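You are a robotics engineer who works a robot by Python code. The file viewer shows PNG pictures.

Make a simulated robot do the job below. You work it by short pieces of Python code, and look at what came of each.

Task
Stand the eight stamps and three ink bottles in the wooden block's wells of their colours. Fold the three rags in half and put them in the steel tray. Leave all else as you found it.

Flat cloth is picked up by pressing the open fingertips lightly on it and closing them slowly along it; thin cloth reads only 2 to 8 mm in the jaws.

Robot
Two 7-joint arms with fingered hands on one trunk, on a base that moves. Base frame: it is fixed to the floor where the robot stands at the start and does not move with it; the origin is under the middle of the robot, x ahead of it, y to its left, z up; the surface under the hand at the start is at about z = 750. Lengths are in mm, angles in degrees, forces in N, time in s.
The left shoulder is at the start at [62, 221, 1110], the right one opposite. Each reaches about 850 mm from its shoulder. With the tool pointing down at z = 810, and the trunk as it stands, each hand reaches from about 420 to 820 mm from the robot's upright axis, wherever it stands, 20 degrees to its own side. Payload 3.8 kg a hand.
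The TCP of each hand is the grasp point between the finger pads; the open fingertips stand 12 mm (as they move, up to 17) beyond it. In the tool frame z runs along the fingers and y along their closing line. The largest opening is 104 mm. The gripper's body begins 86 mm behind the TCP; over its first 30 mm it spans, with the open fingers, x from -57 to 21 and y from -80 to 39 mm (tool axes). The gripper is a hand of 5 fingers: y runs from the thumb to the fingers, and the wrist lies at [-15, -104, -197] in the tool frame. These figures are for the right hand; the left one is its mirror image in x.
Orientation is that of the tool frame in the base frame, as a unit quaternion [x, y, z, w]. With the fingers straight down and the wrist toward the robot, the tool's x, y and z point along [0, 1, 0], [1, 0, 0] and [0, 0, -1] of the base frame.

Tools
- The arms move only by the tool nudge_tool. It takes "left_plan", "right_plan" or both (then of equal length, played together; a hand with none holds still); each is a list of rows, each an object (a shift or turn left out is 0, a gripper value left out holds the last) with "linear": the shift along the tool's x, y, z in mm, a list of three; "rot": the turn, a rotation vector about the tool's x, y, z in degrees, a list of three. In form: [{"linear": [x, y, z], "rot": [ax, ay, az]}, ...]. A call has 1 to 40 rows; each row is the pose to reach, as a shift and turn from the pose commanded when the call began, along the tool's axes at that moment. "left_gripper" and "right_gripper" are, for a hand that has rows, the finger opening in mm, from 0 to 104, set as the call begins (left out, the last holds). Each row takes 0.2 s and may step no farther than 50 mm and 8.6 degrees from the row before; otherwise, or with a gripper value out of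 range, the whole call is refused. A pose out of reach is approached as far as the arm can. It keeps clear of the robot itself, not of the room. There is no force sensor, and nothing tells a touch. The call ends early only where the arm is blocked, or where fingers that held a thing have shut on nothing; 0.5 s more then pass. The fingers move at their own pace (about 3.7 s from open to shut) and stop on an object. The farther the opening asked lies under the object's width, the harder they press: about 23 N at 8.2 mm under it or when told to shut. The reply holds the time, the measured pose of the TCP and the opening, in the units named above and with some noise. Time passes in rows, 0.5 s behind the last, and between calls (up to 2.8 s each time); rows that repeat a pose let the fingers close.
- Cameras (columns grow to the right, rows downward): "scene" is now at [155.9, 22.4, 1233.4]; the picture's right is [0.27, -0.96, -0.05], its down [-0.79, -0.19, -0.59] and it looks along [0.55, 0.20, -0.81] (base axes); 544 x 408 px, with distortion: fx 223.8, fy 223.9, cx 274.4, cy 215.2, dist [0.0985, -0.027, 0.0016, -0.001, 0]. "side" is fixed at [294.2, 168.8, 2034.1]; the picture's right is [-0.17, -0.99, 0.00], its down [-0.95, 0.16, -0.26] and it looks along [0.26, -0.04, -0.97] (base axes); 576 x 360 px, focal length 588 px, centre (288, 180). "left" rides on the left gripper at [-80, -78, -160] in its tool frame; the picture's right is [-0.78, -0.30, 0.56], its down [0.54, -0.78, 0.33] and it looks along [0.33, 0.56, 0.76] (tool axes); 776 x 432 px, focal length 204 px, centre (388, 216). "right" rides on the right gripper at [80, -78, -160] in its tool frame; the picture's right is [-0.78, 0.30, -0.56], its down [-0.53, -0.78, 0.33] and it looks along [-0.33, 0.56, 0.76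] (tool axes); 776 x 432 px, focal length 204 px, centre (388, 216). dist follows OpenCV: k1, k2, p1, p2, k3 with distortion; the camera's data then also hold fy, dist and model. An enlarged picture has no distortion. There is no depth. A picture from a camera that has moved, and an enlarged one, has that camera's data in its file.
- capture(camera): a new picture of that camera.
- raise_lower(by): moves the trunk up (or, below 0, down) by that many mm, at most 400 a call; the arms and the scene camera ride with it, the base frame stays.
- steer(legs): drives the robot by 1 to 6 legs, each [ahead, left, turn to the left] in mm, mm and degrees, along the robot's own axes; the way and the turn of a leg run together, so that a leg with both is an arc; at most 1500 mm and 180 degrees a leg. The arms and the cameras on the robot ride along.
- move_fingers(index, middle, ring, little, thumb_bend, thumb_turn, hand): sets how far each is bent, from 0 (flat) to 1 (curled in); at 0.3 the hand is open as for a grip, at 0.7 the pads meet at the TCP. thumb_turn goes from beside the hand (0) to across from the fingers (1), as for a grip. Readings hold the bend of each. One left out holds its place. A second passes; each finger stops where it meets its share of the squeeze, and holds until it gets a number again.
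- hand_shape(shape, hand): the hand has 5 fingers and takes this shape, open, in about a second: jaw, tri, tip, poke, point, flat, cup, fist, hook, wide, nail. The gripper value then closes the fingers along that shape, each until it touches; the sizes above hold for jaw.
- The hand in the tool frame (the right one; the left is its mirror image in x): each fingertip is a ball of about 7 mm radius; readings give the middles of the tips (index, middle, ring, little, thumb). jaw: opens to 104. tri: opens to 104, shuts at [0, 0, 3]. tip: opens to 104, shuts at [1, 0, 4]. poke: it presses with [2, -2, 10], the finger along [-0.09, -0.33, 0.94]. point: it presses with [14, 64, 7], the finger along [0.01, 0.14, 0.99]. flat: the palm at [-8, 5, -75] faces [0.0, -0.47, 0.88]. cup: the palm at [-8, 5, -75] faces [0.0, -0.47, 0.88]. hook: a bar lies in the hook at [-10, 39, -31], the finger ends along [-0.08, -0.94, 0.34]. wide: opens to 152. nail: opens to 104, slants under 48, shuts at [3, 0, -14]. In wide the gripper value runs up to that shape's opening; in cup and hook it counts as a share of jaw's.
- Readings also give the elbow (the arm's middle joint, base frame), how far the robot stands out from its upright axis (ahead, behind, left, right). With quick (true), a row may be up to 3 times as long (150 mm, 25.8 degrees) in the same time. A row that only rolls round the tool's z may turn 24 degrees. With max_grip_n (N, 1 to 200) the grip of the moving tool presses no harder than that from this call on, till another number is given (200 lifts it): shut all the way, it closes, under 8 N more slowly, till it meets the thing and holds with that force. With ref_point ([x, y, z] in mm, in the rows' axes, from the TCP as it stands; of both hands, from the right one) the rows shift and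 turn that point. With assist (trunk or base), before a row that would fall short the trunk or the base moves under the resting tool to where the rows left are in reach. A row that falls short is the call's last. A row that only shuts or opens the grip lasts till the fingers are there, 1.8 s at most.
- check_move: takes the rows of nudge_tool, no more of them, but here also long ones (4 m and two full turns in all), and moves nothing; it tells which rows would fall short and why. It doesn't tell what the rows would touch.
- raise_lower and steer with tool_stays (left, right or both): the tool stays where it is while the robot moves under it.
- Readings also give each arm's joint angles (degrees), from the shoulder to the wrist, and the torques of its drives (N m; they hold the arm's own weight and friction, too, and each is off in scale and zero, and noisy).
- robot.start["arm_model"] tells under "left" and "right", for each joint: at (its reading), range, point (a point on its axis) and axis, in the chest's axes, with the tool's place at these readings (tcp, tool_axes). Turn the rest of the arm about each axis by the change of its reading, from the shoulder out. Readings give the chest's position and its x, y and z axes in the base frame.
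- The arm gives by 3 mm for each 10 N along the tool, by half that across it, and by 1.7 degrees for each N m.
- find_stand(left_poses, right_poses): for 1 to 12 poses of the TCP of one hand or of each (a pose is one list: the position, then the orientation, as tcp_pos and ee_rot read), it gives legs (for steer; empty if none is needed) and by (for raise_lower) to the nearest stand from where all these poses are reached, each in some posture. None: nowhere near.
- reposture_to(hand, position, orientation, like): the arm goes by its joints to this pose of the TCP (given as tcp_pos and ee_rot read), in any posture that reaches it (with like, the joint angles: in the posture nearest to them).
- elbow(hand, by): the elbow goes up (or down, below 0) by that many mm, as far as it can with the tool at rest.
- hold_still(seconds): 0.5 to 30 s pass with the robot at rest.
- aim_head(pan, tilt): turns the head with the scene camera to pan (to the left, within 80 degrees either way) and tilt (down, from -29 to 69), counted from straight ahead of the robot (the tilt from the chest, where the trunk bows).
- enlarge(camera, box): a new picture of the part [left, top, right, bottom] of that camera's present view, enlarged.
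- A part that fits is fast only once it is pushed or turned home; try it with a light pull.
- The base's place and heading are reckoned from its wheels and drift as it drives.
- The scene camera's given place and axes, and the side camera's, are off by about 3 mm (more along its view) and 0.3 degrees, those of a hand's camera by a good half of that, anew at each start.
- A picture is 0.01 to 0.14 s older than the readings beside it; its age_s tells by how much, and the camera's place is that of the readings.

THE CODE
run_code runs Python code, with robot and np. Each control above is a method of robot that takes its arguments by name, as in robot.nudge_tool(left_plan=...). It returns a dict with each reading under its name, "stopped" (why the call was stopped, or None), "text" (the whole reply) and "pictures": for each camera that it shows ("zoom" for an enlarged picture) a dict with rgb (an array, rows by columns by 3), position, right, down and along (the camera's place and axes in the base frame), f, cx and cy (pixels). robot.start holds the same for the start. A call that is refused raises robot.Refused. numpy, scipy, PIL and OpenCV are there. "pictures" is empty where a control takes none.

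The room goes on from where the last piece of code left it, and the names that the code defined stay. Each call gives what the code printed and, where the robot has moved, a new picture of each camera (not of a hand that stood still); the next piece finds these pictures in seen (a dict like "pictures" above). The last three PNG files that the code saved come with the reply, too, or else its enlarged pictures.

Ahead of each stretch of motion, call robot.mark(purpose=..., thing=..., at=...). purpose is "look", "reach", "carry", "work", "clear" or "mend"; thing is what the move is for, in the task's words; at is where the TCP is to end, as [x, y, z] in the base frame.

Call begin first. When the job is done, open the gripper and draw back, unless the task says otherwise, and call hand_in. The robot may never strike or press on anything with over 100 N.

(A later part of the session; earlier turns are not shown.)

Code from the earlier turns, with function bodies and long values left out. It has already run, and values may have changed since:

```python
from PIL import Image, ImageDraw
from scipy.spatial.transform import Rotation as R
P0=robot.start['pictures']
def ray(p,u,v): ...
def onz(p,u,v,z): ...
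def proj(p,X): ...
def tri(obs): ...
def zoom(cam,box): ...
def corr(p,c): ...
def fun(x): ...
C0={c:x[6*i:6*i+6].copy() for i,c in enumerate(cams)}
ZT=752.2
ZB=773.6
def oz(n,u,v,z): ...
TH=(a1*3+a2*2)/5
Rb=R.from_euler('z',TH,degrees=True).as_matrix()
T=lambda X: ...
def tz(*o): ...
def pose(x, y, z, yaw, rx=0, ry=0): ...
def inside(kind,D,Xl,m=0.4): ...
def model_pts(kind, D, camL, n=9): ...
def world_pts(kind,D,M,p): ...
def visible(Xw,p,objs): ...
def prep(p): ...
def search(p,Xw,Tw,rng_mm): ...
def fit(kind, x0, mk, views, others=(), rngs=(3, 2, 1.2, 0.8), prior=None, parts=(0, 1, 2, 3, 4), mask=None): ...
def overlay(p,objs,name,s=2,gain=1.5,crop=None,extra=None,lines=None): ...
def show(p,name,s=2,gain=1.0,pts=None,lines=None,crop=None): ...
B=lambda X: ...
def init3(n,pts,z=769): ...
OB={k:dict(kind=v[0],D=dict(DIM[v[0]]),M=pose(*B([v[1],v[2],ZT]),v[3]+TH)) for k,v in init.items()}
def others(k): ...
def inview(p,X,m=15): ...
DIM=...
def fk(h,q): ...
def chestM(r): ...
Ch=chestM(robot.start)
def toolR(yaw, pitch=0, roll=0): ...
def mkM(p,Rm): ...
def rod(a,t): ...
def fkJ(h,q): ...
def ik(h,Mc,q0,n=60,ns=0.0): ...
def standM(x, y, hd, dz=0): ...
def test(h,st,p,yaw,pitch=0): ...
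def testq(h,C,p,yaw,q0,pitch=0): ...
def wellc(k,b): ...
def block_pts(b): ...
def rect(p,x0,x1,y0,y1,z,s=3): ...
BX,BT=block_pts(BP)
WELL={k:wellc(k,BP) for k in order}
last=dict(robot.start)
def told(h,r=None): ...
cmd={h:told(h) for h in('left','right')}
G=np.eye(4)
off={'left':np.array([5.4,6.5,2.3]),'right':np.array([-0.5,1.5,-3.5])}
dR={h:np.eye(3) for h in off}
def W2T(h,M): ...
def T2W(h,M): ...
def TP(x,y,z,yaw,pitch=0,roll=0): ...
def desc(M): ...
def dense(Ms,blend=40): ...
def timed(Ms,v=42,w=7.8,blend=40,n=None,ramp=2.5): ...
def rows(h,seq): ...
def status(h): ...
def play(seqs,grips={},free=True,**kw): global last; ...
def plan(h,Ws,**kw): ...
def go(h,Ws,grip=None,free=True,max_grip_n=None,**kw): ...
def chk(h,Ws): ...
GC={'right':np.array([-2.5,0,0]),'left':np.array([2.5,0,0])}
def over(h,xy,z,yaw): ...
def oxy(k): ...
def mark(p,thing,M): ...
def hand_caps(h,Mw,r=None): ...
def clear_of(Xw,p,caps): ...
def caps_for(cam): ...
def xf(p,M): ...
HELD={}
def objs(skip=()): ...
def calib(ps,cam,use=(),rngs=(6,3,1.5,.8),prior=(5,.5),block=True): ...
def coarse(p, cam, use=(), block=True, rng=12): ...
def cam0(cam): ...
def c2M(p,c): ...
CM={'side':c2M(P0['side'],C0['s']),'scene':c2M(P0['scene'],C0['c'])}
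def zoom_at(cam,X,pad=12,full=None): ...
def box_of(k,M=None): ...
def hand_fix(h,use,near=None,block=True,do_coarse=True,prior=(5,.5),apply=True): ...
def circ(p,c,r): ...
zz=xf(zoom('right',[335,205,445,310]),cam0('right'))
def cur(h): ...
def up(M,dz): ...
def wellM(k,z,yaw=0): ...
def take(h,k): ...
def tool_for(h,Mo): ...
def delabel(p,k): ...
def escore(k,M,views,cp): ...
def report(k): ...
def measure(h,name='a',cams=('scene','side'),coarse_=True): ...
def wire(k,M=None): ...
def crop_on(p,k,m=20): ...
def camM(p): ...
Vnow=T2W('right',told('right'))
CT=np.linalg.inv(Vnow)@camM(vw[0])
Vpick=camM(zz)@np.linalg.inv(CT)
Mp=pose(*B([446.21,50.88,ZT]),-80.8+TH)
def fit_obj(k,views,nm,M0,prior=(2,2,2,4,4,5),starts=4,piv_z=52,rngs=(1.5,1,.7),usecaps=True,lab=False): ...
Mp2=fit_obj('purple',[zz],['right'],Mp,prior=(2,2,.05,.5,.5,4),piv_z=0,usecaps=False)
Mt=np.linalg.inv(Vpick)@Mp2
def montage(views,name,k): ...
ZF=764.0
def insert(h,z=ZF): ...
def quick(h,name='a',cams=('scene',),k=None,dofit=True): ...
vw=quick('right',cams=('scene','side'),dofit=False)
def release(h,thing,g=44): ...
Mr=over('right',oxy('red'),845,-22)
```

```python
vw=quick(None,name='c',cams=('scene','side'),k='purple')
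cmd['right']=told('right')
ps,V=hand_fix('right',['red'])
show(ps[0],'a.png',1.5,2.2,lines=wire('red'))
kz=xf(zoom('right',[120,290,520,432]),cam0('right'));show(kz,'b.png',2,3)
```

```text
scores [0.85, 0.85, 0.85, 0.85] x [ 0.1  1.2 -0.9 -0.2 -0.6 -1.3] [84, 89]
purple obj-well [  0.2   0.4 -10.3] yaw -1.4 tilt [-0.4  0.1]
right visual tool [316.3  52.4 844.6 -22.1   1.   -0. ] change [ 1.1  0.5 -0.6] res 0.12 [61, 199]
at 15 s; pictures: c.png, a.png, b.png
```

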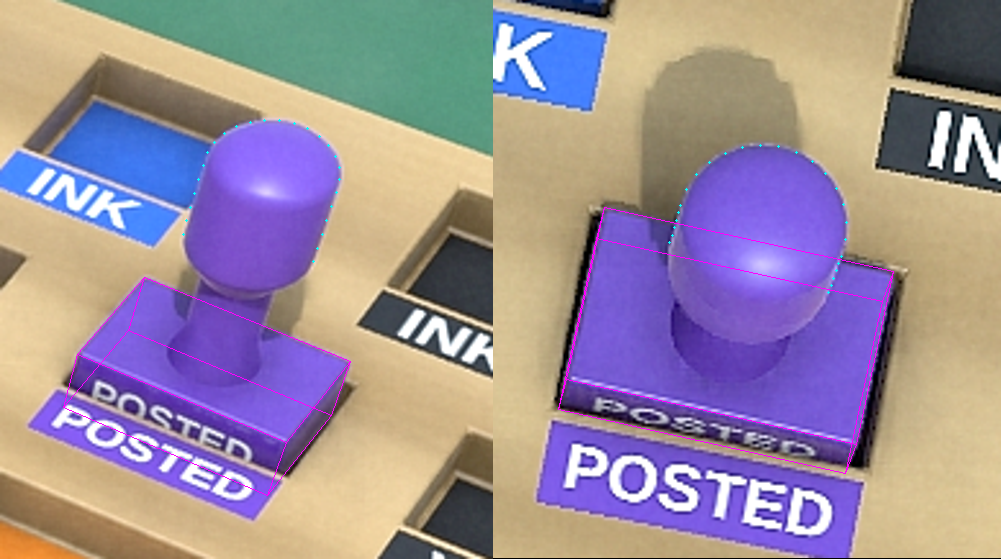

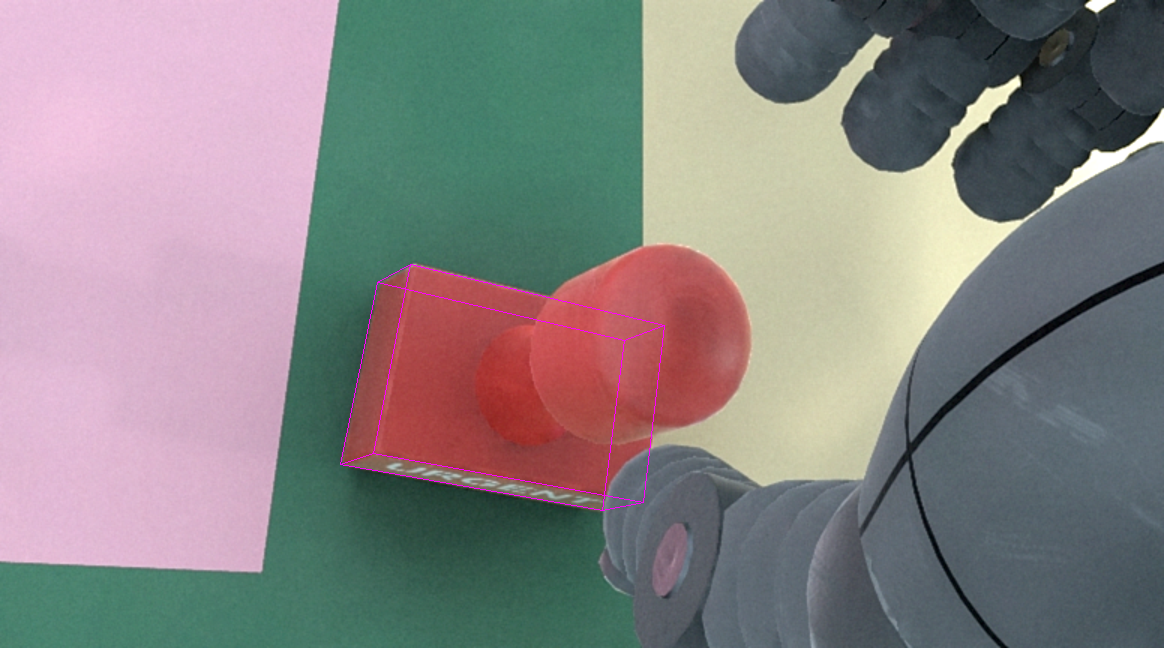

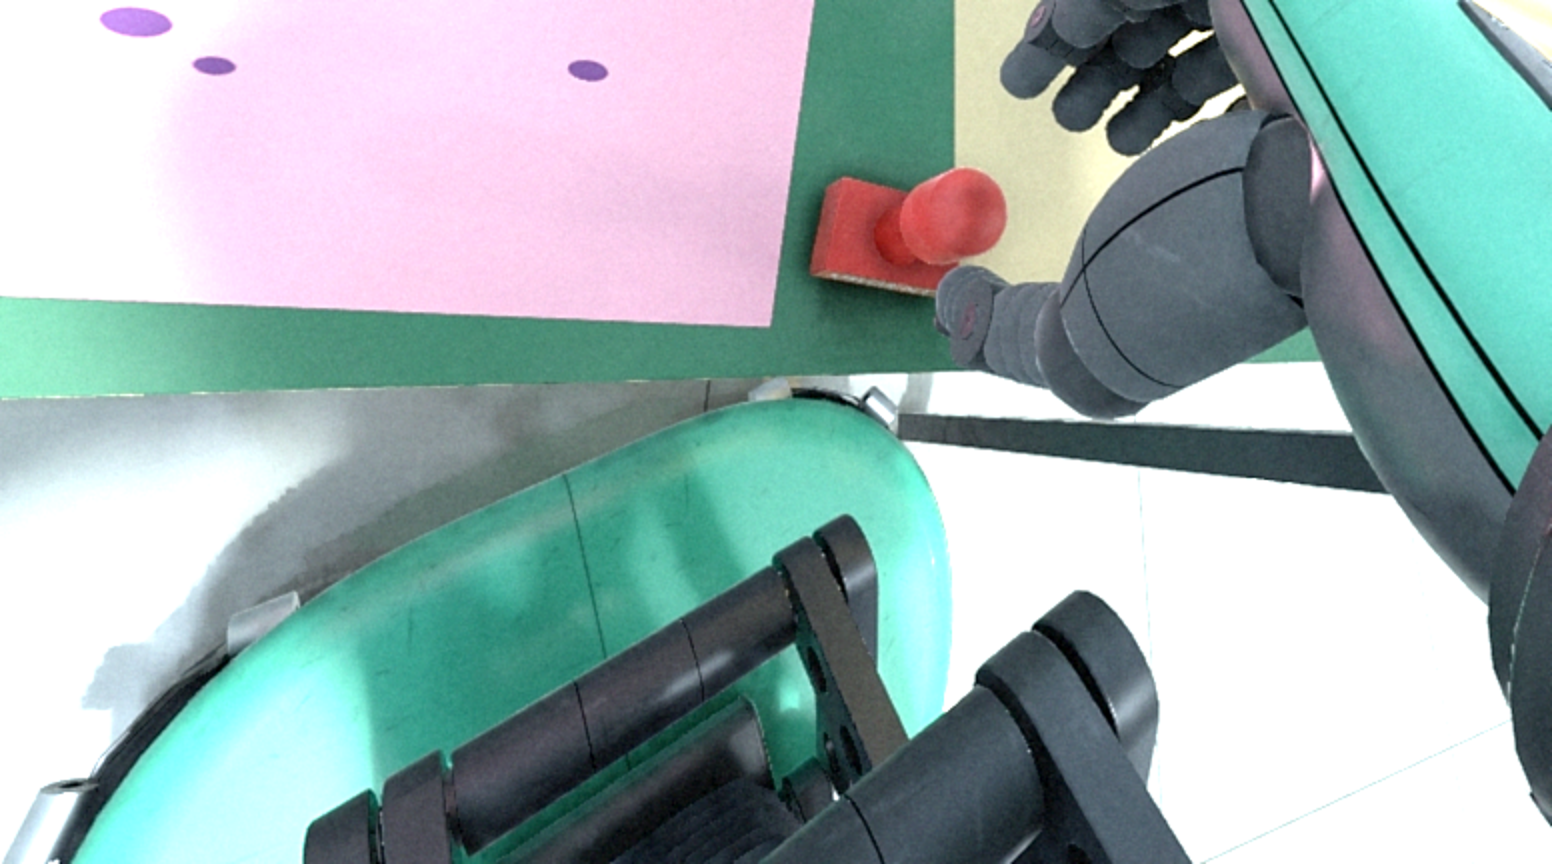

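```python
def ony(p,u,v,y):
    o,d=ray(p,u,v);return o+d*(y-o[1])/d[1]
print('base',ony(kz,283,237,-3),'knee1',ony(kz,315,325,-3),'knee2 end',ony(kz,1085/2,592/2,-125),'knee1 end',ony(kz,848/2,515/2,-125))
ZF=763.5
ZG={'stamp':809.5,'ink':806.5}
def grasp(h,k,name='a',f=12):
    yaw=desc(cur(h))[3]; z=ZG[OB[k]['kind']]; z0=cur(h)[2,3]
    go(h,[over(h,oxy(k),z+.6*(z0-z),yaw),over(h,oxy(k),z,yaw)],blend=8,v=22,ramp=1.5)
    r=play({h:[cmd[h]]},{h:0},max_grip_n=f); print(r[h+'_fingertips'])
    inhand(h,k,name)
def inhand(h,k,name='a'):
    global last
    c=robot.capture(camera=h); V=T2W(h,told(h))
    zz=xf(zoom_at(h,box_of(k),pad=10,full=c['pictures'][h]),cam0(h))
    OB[k]['M']=fit_obj(k,[zz],[h],OB[k]['M'],prior=(2,2,.1,.5,.5,4),piv_z=0,starts=5,rngs=(1.5,1,.7))
    take(h,k); print('knob in tool',(HELD[h][1]@[0,0,53,1])[:3].round(1)); montage([zz],name,k)
grasp('right','red')
```

```text
base [235.26  -3.   314.24] knee1 [158.65  -3.   466.29] knee2 end [ 161.72 -125.    710.54] knee1 end [ 163.37 -125.    471.26]
t 16.3 n 4 stopped None
right world [314.7  53.2 809.1 -22.1  -0.1   0. ] grip 42.2 err [-0.1  0.4 -0.4] [0.1 0.1 0. ] q [104, 19, -114, 136, 64, -106, 162] elbow [ 429. -145. 1114.]
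t 18.2 n 1 stopped None
right world [314.7  53.2 809.4 -22.1  -0.1   0. ] grip 13.9 err [-0.1  0.5 -0.1] [0.1 0.1 0. ] q [104, 19, -114, 136, 64, -107, 162] elbow [ 429. -145. 1114.]
[[5.9, 12.2, 3.9], [-10.7, 15.6, 3.7], [-26.7, 5.9, 0.6], [-43.1, 9.2, -12.4], [-0.4, -16.0, 2.1]]
scores [0.72, 0.7, 0.4, 0.4, 0.4] x [-1.6  1.2  0.   1.3  0.  -1.6] [51]
knob in tool [-3.7 -2.   4.2]
at 18 s; pictures: scene, right, side, a.png
```

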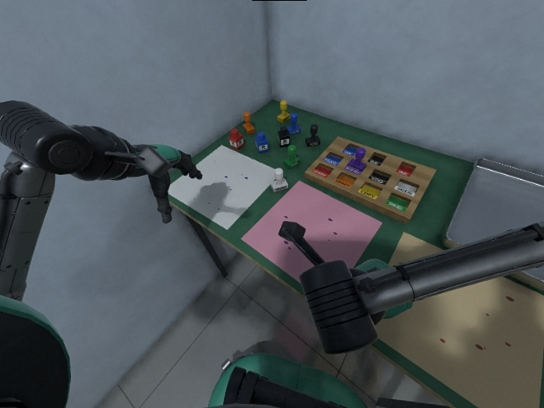

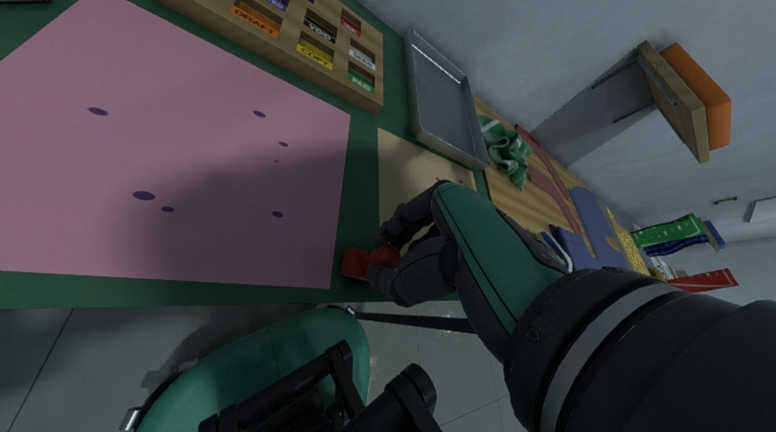

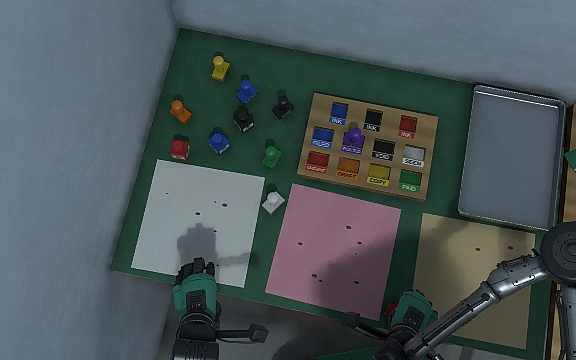

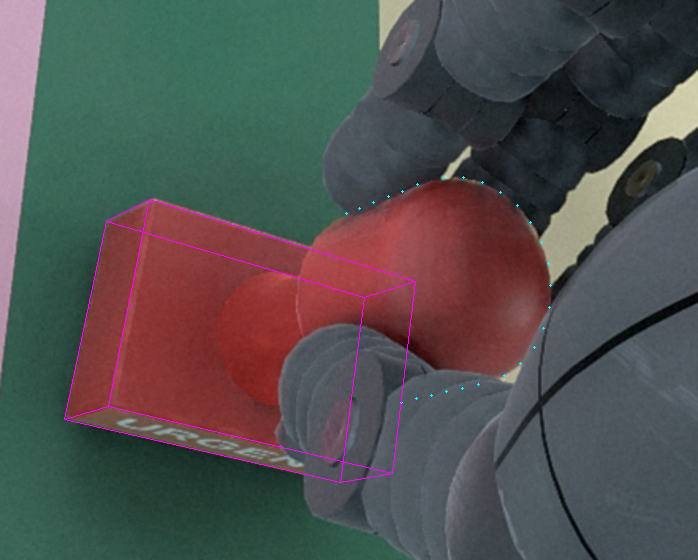

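```python
def measure(h,name='a',cams=('scene','side'),coarse_=True):
    k,Mt=HELD[h]; o=OB[k]; o['M']=T2W(h,told(h))@Mt
    near=np.concatenate([box_of(k),B([*WELL[k],ZB])+np.array([[a,b,0] for a in(-55,55) for b in(-55,55)])])
    if coarse_: hand_fix(h,[],near=near)
    o['M']=T2W(h,told(h))@Mt
    return quick(h,name,cams)
def thing(k): return k[4:]+' ink bottle' if k.startswith('ink') else k+' stamp'
def carry(h,lift=55,over_=35,via=(),yaw=0,blend=40):
    k=HELD[h][0]; Mh=tool_for(h,wellM(k,ZB+8,yaw))
    mark('carry',thing(k),up(Mh,-18))
    go(h,[up(cur(h),lift),*via,up(Mh,over_),Mh],blend=blend)
chk('right',[up(cur('right'),55),tool_for('right',wellM('red',ZB+40)),tool_for('right',wellM('red',ZF))])
```

```text
every row is in reach
right fingertips at the last pose, as now bent (base frame): [[682.0, 41.0, 812.0], [676.0, 25.0, 812.0], [660.0, 17.0, 817.0], [653.0, 2.0, 829.0], [656.0, 52.0, 814.0]]
at 18 s; pictures: scene, side
```

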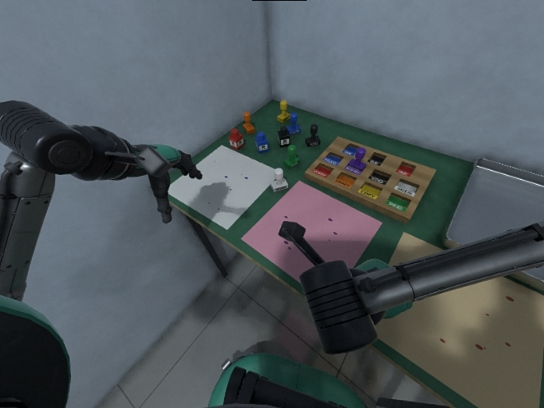

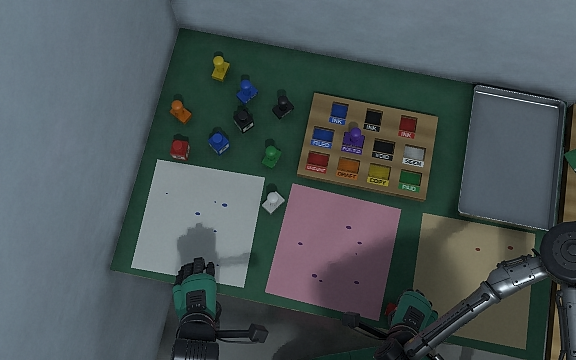

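```python
carry('right')
vw=measure('right')
```

```text
t 21.3 n 13 stopped None
right world [609.4 283.9 836.8 -13.2   0.1  -1.3] grip 14.3 err [ 0.2  1.8 -2. ] [0.1 0.4 0.1] q [96, -12, -99, 36, 56, -80, 89] elbow [ 364.    2. 1081.]
right visual tool [608.9 281.5 838.1 -13.3   0.2  -1.4] change [-0.5 -2.5  1.3] res 0.03 [28, 55]
right visual tool [609.  281.6 838.1 -13.3   0.1  -1.4] change [0.  0.1 0.1] res 0.03 [34, 64]
scores [0.77, 0.76, 0.76, 0.76] x [-0.1 -0.4  0.2  0.3 -0.2  0.2] [48, 73, 0]
red obj-well [-1.2 -1.   7.6] yaw 0.2 tilt [ 0.3 -0.1]
at 21 s; pictures: scene, right, side, a.png
```

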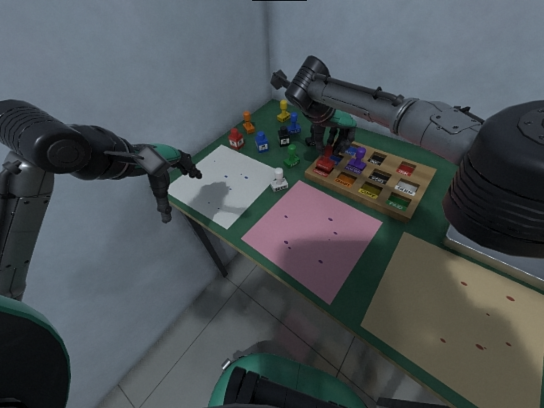

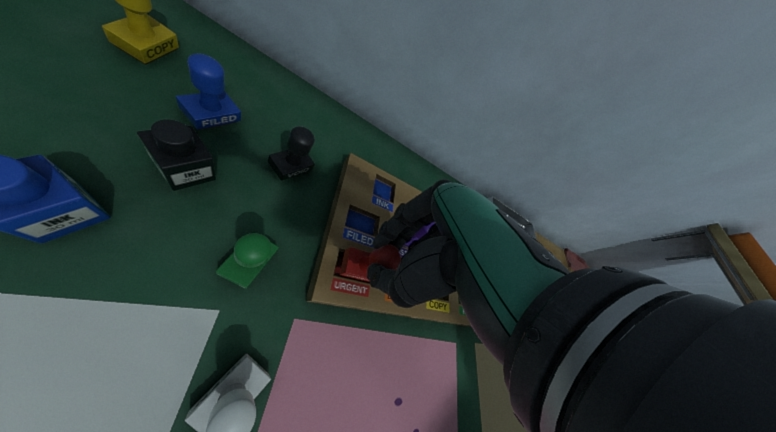

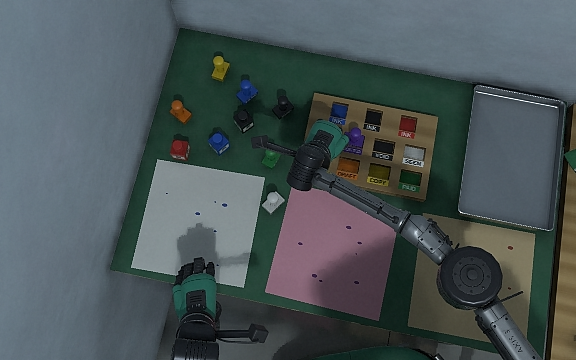

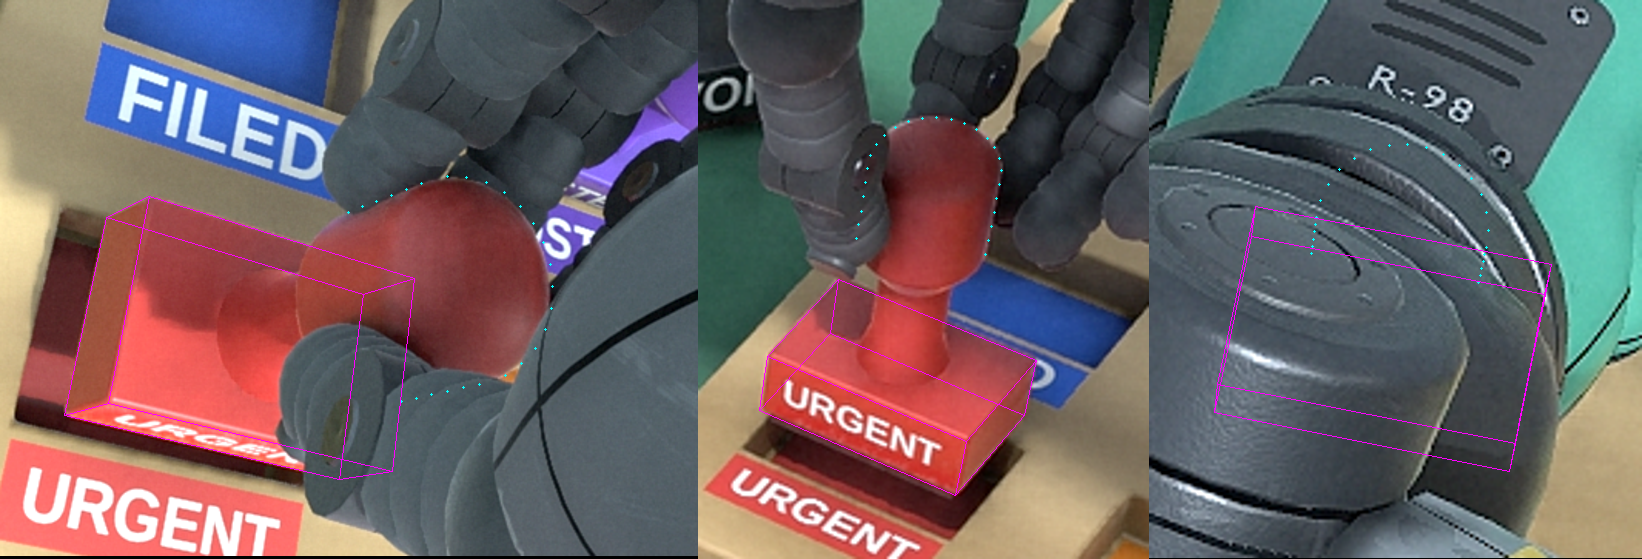

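```python
insert('right',ZF)
vw=quick('right',cams=('scene',))
```

```text
t 22.7 n 5 stopped None
right world [609.7 282.4 820.4 -13.3   0.2  -1.8] grip 14.3 err [-0.   1.6 -2. ] [-0.2  0.3  0.2] q [92, -14, -96, 32, 51, -79, 88] elbow [ 356.    9. 1066.]
right visual tool [609.6 282.  820.1 -13.3   0.3  -1.8] change [-0.1 -0.4 -0.3] res 0.02 [29, 57]
scores [0.71, 0.71, 0.69, 0.68] x [-0.1  0.4  0.4 -0.3 -0.9  0.6] [52, 73]
red obj-well [ 0.2 -0.5 -9.9] yaw 0.8 tilt [-0.8  0.1]
at 23 s; pictures: scene, right, side, a.png
```

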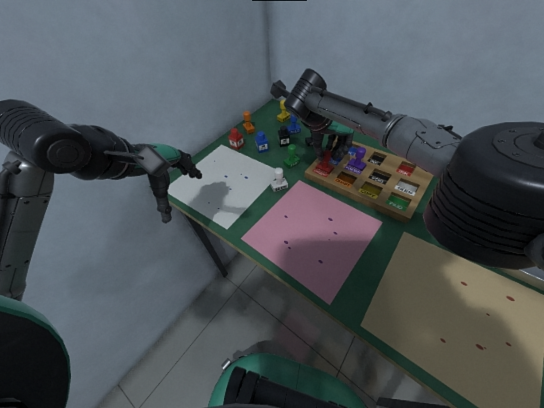

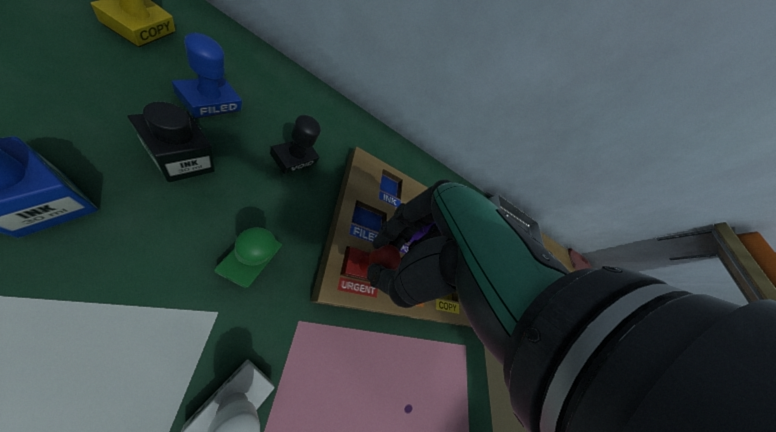

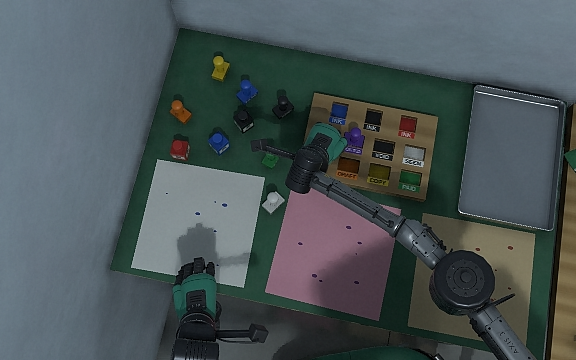

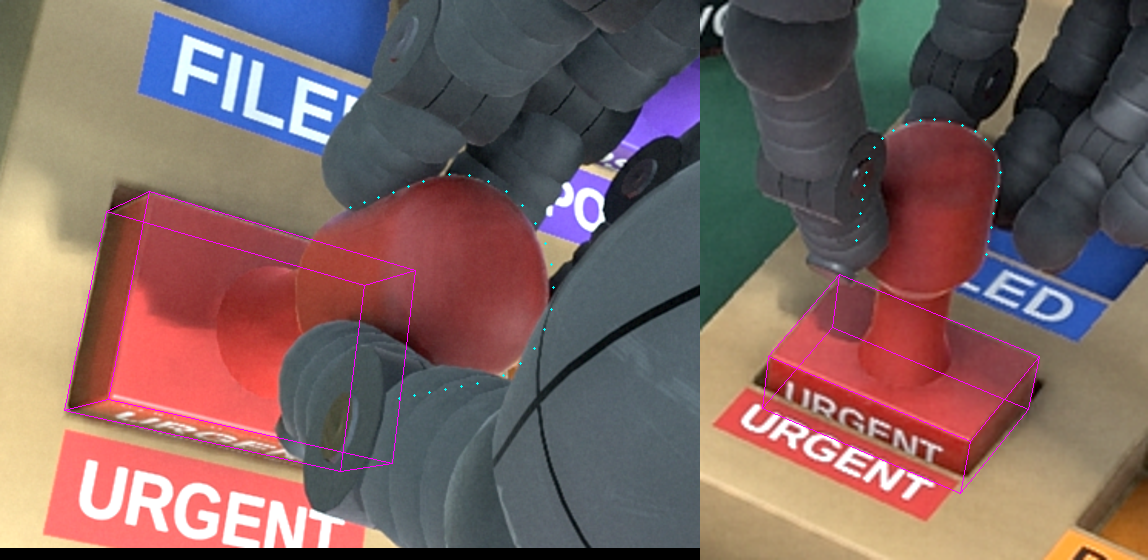

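```python
release('right','red stamp',36)
Mp=mkM([420,-270,900],toolR(12))
mark('clear','red stamp',Mp)
go('right',[up(cur('right'),60),Mp],blend=45)
x0,y0,h0=last['robot x, y, heading']; print(x0,y0,h0)
tgt=B([60,150,0]); d=R.from_euler('z',-h0,degrees=True).apply(tgt-[x0,y0,0]); print(d,TH-h0)
```

```text
t 24.1 n 1 stopped None
right world [609.5 282.1 820.2 -13.3   0.3  -1.8] grip 35.4 err [-0.1  1.7 -1.9] [-0.2  0.3  0.2] q [92, -14, -96, 32, 51, -79, 88] elbow [ 356.    9. 1066.]
t 27.4 n 14 stopped None
right world [489.8 -97.7 899.7  33.5  -0.1  -0.2] grip 35.4 err [ 0.5  0.5 -0.3] [-0.1  0.2  0.1] q [100, 94, -93, 139, 66, -58, 40] elbow [ 255. -452. 1108.]
-3.5 -2.8 0.1
[114.26 120.41   0.  ] -21.47868269405425
at 27 s; pictures: scene, right, side
```

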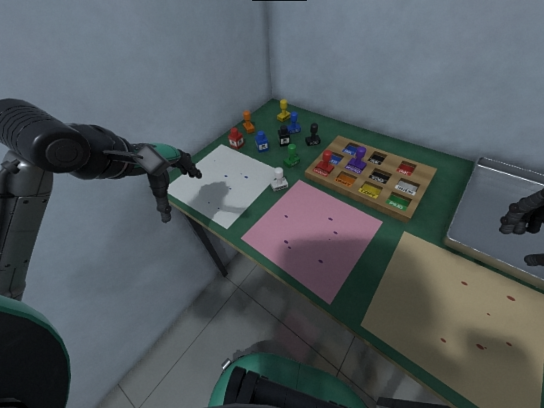

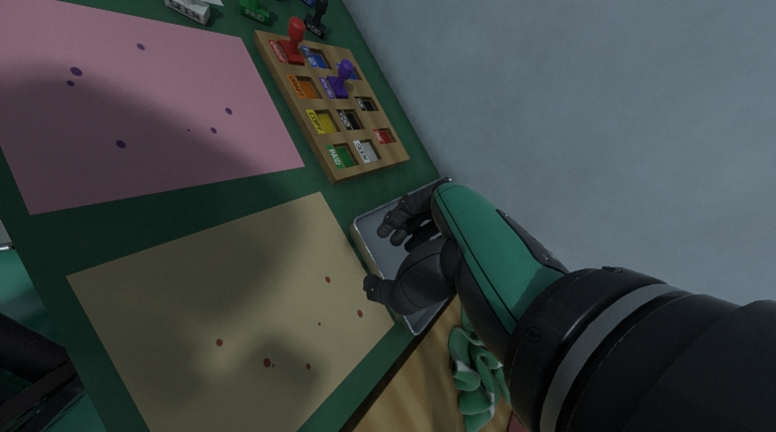

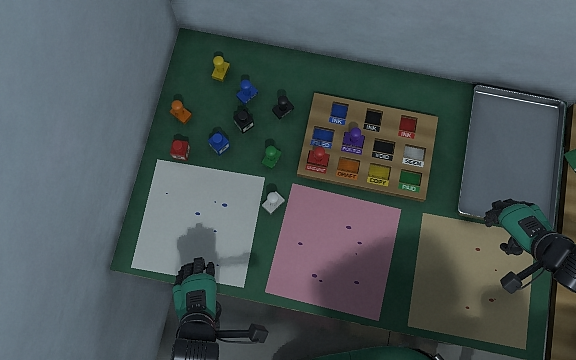

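```python
def drive(xt,yt,hd,**kw):
    global last
    x0,y0,h0=last['robot x, y, heading']; Pg=G@pose(*B([xt,yt,0]),hd+TH); hg=np.degrees(np.arctan2(Pg[1,0],Pg[0,0])); th=hg-h0
    d=R.from_euler('z',-h0-th/2,degrees=True).apply(Pg[:3,3]-[x0,y0,0])/np.sinc(np.radians(th)/2/np.pi)
    A0=pose(x0,y0,0,h0)
    r=robot.steer(legs=[[float(d[0]),float(d[1]),float(th)]],**kw); last=r
    for h in cmd: cmd[h]=told(h)
    x0,y0,h0=r['robot x, y, heading']; print('t',r['clock'],r['stopped'],'stand',T((np.linalg.inv(G)@[x0,y0,0,1])[:3])[:2],h0-TH-np.degrees(np.arctan2(G[1,0],G[0,0])))
    if r['stopped']: print(r['text'][:500])
    return r
mark('reach','red ink bottle',over('left',oxy('ink_red'),ZG['ink'],0))
r=drive(60,150,0)
print(r['text'][:1500])
```

```text
t 29.4 None stand [ 63.48 149.21] -0.6213173059457517
clock: 29.4
left_tcp_pos: [597.8, 254.5, 894.3]
left_ee_rot: [0.828, 0.561, 0.003, 0.001]
left_grip_width: 103.7
left_shape: jaw
left_bend: [0.3, 0.3, 0.3, 0.3, 0.3, 0.97]
left_fingertips: [[-5.5, 57.6, 2.9], [11.0, 58.9, 3.8], [28.2, 59.8, 0.8], [42.9, 56.7, -19.0], [0.2, -59.5, 2.1]]
left_joint angles: [2.2, 37.8, 20.5, 143.6, 40.8, -97.9, 19.3]
left_joint torques: [4.37, 8.53, 4.11, 2.84, -0.29, 0.85, 0.03]
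left_elbow: [317.0, 479.0, 883.1]
right_tcp_pos: [404.3, -281.2, 895.9]
right_ee_rot: [0.764, 0.645, -0.004, -0.007]
right_grip_width: 35.4
right_shape: jaw
right_bend: [0.56, 0.56, 0.56, 0.56, 0.55, 1.0]
right_fingertips: [[6.5, 24.9, 3.6], [-9.9, 25.6, 2.9], [-27.1, 23.6, -0.9], [-41.5, 28.1, -11.0], [0.3, -25.9, 3.2]]
right_joint angles: [100.2, 93.7, -92.7, 139.0, 65.7, -58.4, 39.8]
right_joint torques: [7.26, -0.48, 5.52, -0.36, -0.12, 0.55, 0.14]
right_elbow: [-12.1, -383.2, 1107.7]
trunk travel left (down, up): [-191.0, 266.0]
robot x, y, heading: [113.5, 115.8, -22.0]
stands out: [490.0, 370.0, 480.0, 580.0]
chest position: [134.7, 113.4, 1116.0]
chest axes: [[0.9119, -0.3665, -0.185], [0.3727, 0.9279, -0.001], [0.172, -0.068, 0.9827]]
head pan, tilt: [15.8, 43.9]
at 29 s; pictures: scene, right, left, side
```

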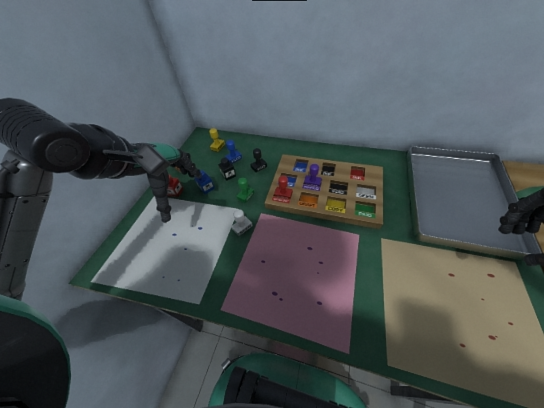

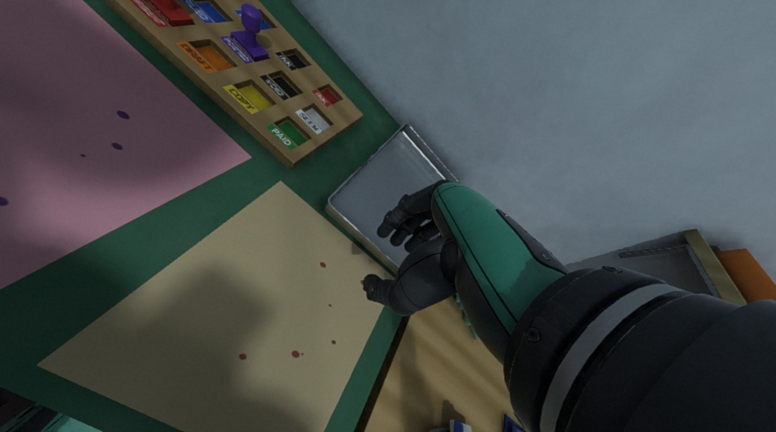

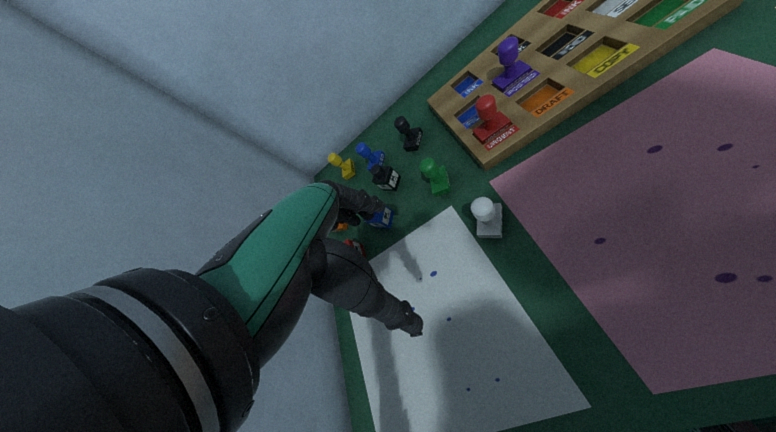

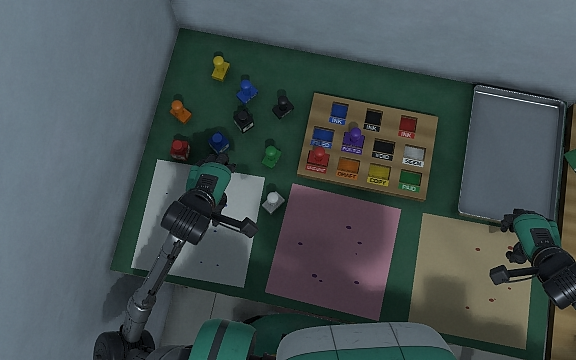

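```python
Cs=np.linalg.inv(camM(P0['scene']))@camM(corr(corr(P0['scene'],C0['c']),np.array([-1.3,0,-1.2,-.08,-.1,.08])))
def cam0(cam):
    if cam in off: return T2W(cam,told(cam))@np.linalg.inv(told(cam))
    if cam=='side': return CM['side']
    K=camM(robot.capture(camera='scene')['pictures']['scene']); return np.linalg.inv(G)@K@Cs@np.linalg.inv(K)
def base_fix(use=()):
    global G,Cs
    full=robot.capture(camera='scene')['pictures']['scene']; A0=cam0('scene')
    raw=[zoom_at('scene',BX,full=full,pad=8)]+([zoom_at('scene',np.concatenate([box_of(k) for k in use]),full=full)] if use else [])
    A=mkM(coarse(xf(raw[0],A0),'scene',rng=18),np.eye(3))@A0; ps=[xf(p,A) for p in raw]
    c,e,n=calib(ps,'scene',use,rngs=(4,2.5,1.2,.8),prior=(8,.8)); A=c2M(ps[0],c)@A
    D=A@np.linalg.inv(A0); yaw=np.degrees(np.arctan2(D[1,0],D[0,0])); cb=np.r_[B([660,170,ZB]),1]
    Dp=pose(0,0,0,yaw); Dp[:2,3]=(D@cb-Dp@cb)[:2]
    G=G@np.linalg.inv(Dp); K=camM(full); Cs=np.linalg.inv(K)@G@A@K
    print('base fix',T((D@cb-cb)[:3]).round(1),np.degrees(R.from_matrix(D[:3,:3]).as_rotvec()).round(2),e,n)
    return [xf(p,A) for p in raw]
ps=base_fix(['black','green','white','blue','yellow','ink_black'])
overlay(ps[0],objs(),'a.png',extra=BX,s=1.6)
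ps,V=hand_fix('left',['white','green','black'])
overlay(ps[0],objs(),'b.png',extra=BX,s=1.6);print(off,np.degrees(R.from_matrix(dR['left']).as_rotvec()))
tips=np.array(last['left_fingertips'])@V[:3,:3].T+V[:3,3]
zz=xf(zoom('left',[320,170,460,345]),cam0('left'));show(zz,'c.png',2,2.5,lines=[circ(zz,t,7) for t in tips])
```

```text
base fix [ 1.8 -1.7 -0.3] [ 0.18 -0.01 -0.11] 0.13 [294, 632]
left visual tool [460.7 448.1 890.1  -0.5  -0.2  -0. ] change [-2.9  2.6 -1.9] res 0.13 [298, 232]
{'left': array([7.17, 3.02, 4.17]), 'right': array([ 0.2 ,  3.83, -3.95])} [-0.49  0.27  0.02]
at 29 s; pictures: a.png, b.png, c.png
```

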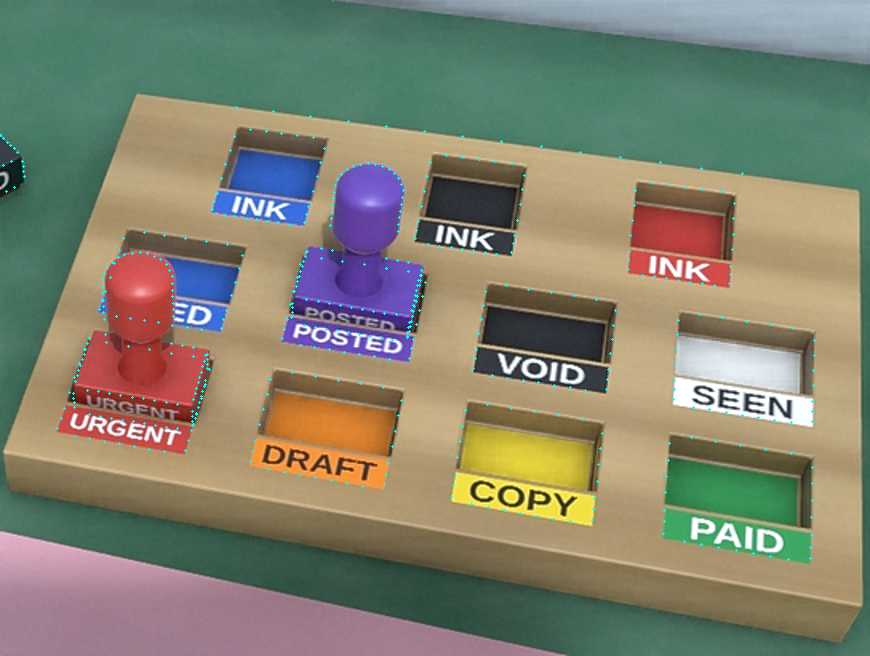

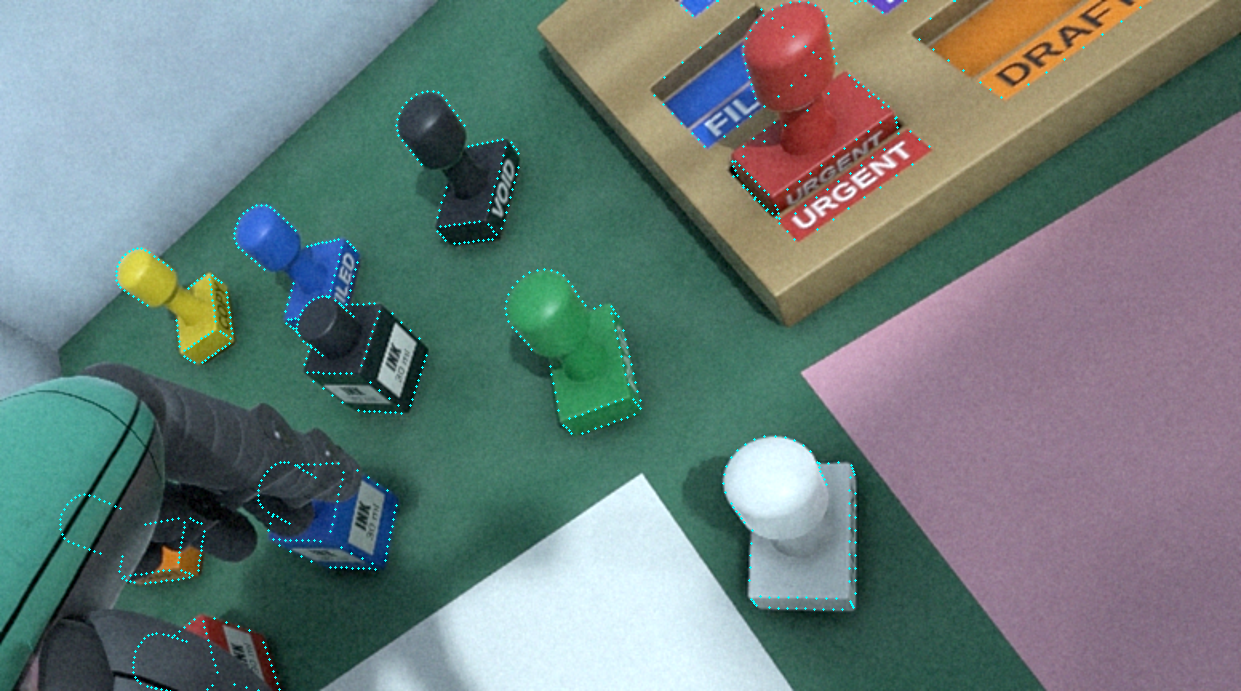

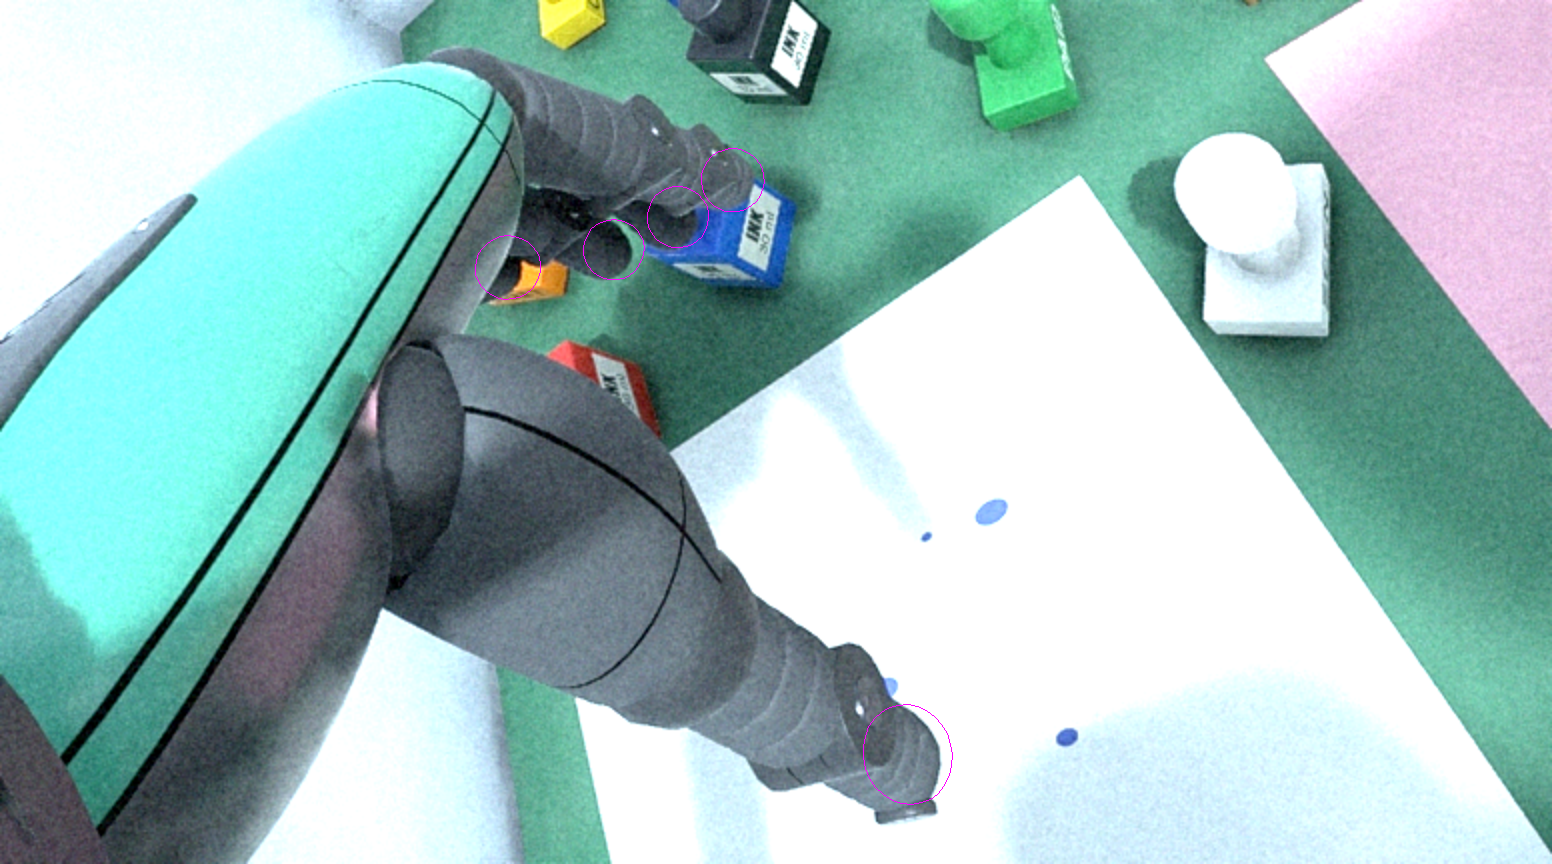

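```python
def sim(h,q,seq,C,ns=0.0):
    out=[];Ci=np.linalg.inv(C)
    for M in seq:
        q,e,mg,P=ik(h,Ci@M,q,20); Pw=P@C[:3,:3].T+C[:3,3]; out.append((q,e,mg,Pw))
    return out
q=np.array(robot.start['right_joint angles']);M=told('right',robot.start)
for tg,obs in[(TP(446.6,53.3,845,-15),[84,40,-88,127,42,-110,117]),(TP(666.5,211,838,65.5),[87,18,-78,52,84,-52,-14]),(TP(315,52,845,-22),[100,22,-105,138,65,-115,159]),(TP(609,283,837,-13),[96,-12,-99,36,56,-80,89]),(TP(490,-98,900,33.5),[100,94,-93,139,66,-58,40])]:
    o=sim('right',q,timed([M,tg]),Ch);print(o[-1][0].round(),obs);q=np.array(obs,float);M=tg
def simw(h,Ws,q=None,M0=None,**kw):
    C=chestM(last); q=np.array(last[h+'_joint angles']) if q is None else q
    seq=timed([cmd[h] if M0 is None else W2T(h,M0)]+[W2T(h,M) for M in Ws],**kw); o=sim(h,q,seq,C)
    Gi=np.linalg.inv(G); el=np.array([T(a[3][3]@Gi[:3,:3].T+Gi[:3,3]) for a in o]); wr=np.array([T(a[3][5]@Gi[:3,:3].T+Gi[:3,3]) for a in o])
    print('  q',o[-1][0].round(),'maxerr',round(max(a[1] for a in o),1),'minmargin',round(min(a[2] for a in o)),'elbow',el[-1].round(),'y range',el[:,1].min().round(),el[:,1].max().round(),'zmin',el[:,2].min().round(),'wrist',wr[-1].round())
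    return o[-1][0]
GC['left']=np.array([4.3,-1.0,0])
PL=[('ink_red',12,0),('ink_black',-10,-90),('ink_blue',-5,-90),('white',35,0),('black',25,0),('blue',25,0),('green',35,0),('yellow',45,0),('orange',0,0)]
q=None;M0=None
for k,yaw,wy in PL:
    oy=desc(OB[k]['M']@mkM([0,0,0],np.array([[0,1,0],[1,0,0],[0,0,-1.]])))[3]; py=yaw+wy-oy
    A=over('left',oxy(k),809,yaw);Bm=over('left',WELL[k],821,py);print(k,'objyaw',oy,'pick',yaw,'place',round(py))
    q=simw('left',([up(M0,60)] if M0 is not None else [])+[up(A,70),A],q,M0);q=simw('left',[up(A,95),up(Bm,85),Bm],q,A);M0=Bm
```

```text
[  76.   40.  -79.  128.   37. -114.  112.] [84, 40, -88, 127, 42, -110, 117]
[ 89.  19. -82.  52.  87. -51. -14.] [87, 18, -78, 52, 84, -52, -14]
[ 101.   23. -105.  138.   66. -115.  158.] [100, 22, -105, 138, 65, -115, 159]
[  98.  -11. -103.   39.   60.  -78.   91.] [96, -12, -99, 36, 56, -80, 89]
[ 112.   95. -104.  139.   65.  -59.   39.] [100, 94, -93, 139, 66, -58, 40]
ink_red objyaw 2.9 pick 12 place 9
  q [ 11.  40.  16. 110.  34. -79.  12.] maxerr 0.1 minmargin 2 elbow [158. 567. 889.] y range 562.0 580.0 zmin 883.0 wrist [ 464.  580. 1010.]
  q [ 69. -10. -45.  51.   4. -78.  51.] maxerr 0.1 minmargin 13 elbow [380. 299. 979.] y range 299.0 583.0 zmin 891.0 wrist [ 632.   92. 1022.]
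ink_black objyaw -42.1 pick -10 place -58
  q [ 36.  40. -13.  95.  42. -73.   5.] maxerr 0.1 minmargin 13 elbow [254. 556. 916.] y range 300.0 559.0 zmin 916.0 wrist [ 564.  496. 1010.]
  q [ 68.   7. -35.  55.  54. -71. -35.] maxerr 0.1 minmargin 30 elbow [387. 392. 973.] y range 392.0 561.0 zmin 918.0 wrist [ 690.  274. 1022.]
ink_blue objyaw -35.3 pick -5 place -60
  q [ 19.  49.  -2. 108.  45. -72.  11.] maxerr 0.1 minmargin 30 elbow [188. 594. 923.] y range 393.0 598.0 zmin 923.0 wrist [ 499.  529. 1010.]
  q [ 67.  16. -33.  57.  62. -74. -42.] maxerr 0.1 minmargin 31 elbow [379. 439. 971.] y range 439.0 602.0 zmin 925.0 wrist [ 693.  355. 1022.]
white objyaw 56.9 pick 35 place -22
  q [  32.   47.  -40.  133.   13. -109.   82.] maxerr 0.1 minmargin 0 elbow [229. 573. 918.] y range 439.0 573.0 zmin 905.0 wrist [ 404.  310. 1010.]
  q [ 74.   9. -68.  76.  36. -69.  41.] maxerr 0.1 minmargin 0 elbow [393. 393. 986.] y range 393.0 592.0 zmin 919.0 wrist [ 579.  123. 1022.]
black objyaw 49.7 pick 25 place -25
  q [ 68.  38. -58.  84.  30. -79.  64.] maxerr 0.1 minmargin 29 elbow [344. 531. 988.] y range 393.0 533.0 zmin 988.0 wrist [ 619.  351. 1010.]
  q [ 71.  21. -65.  86.  41. -68.  34.] maxerr 0.1 minmargin 27 elbow [379. 453. 980.] y range 453.0 534.0 zmin 980.0 wrist [ 581.  197. 1022.]
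blue objyaw 54.1 pick 25 place -29
  q [ 68.  43. -55.  76.  35. -71.  54.] maxerr 0.1 minmargin 36 elbow [330. 555. 998.] y range 454.0 559.0 zmin 982.0 wrist [ 639.  442. 1010.]
  q [ 65.  42. -57.  94.  54. -62.  16.] maxerr 0.1 minmargin 35 elbow [329. 548. 984.] y range 548.0 566.0 zmin 984.0 wrist [ 585.  344. 1022.]
green objyaw 73.2 pick 35 place -38
  q [ 57.  51. -57. 113.  27. -95.  84.] maxerr 0.1 minmargin 16 elbow [289. 583. 980.] y range 548.0 584.0 zmin 980.0 wrist [ 505.  336. 1010.]
  q [ 70.  17. -68.  91.  43. -68.  29.] maxerr 0.1 minmargin 11 elbow [380. 433. 972.] y range 432.0 584.0 zmin 972.0 wrist [ 536.  147. 1022.]
yellow objyaw 81.9 pick 45 place -37
  q [ 77.  32. -55.  47.  29. -70.  59.] maxerr 0.1 minmargin 34 elbow [ 373.  507. 1018.] y range 433.0 542.0 zmin 975.0 wrist [ 702.  484. 1010.]
  q [ 66.  29. -64. 100.  45. -68.  26.] maxerr 0.1 minmargin 32 elbow [358. 488. 968.] y range 488.0 551.0 zmin 968.0 wrist [ 534.  215. 1022.]
orange objyaw -27.0 pick 0 place 27
  q [ 53.  70. -46.  83.  70. -50.  10.] maxerr 0.1 minmargin 35 elbow [ 225.  642. 1036.] y range 488.0 645.0 zmin 971.0 wrist [ 553.  626. 1010.]
  q [  68.   24.  -67.  100.   23. -103.   86.] maxerr 0.1 minmargin 6 elbow [368. 465. 967.] y range 464.0 646.0 zmin 967.0 wrist [ 515.  175. 1022.]
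at 29 s; pictures: none, as the robot has not moved
```

```python
ps,V=hand_fix('right',['purple'])
pts=np.array([[a,b,c] for a in(-60,30) for b in(-70,70) for c in(-90,15)])@V[:3,:3].T+V[:3,3]
HV={c:xf(zoom_at(c,pts,pad=2),cam0(c)) for c in('scene','side')};HV['right']=xf(zoom('right',[340,170,480,330]),cam0('right'))
tips=np.array(last['right_fingertips'])@V[:3,:3].T+V[:3,3];Vr=V
for c,n in zip(HV,'abc'): show(HV[c],n+'.png',2,2.6,lines=[circ(HV[c],t,7) for t in tips])
```

```text
right visual tool [ 482.  -119.5  899.4   11.5   -0.6   -0.4] change [ 0.5 -0.  -0.5] res 0.13 [204, 335]
at 29 s; pictures: a.png, b.png, c.png
```

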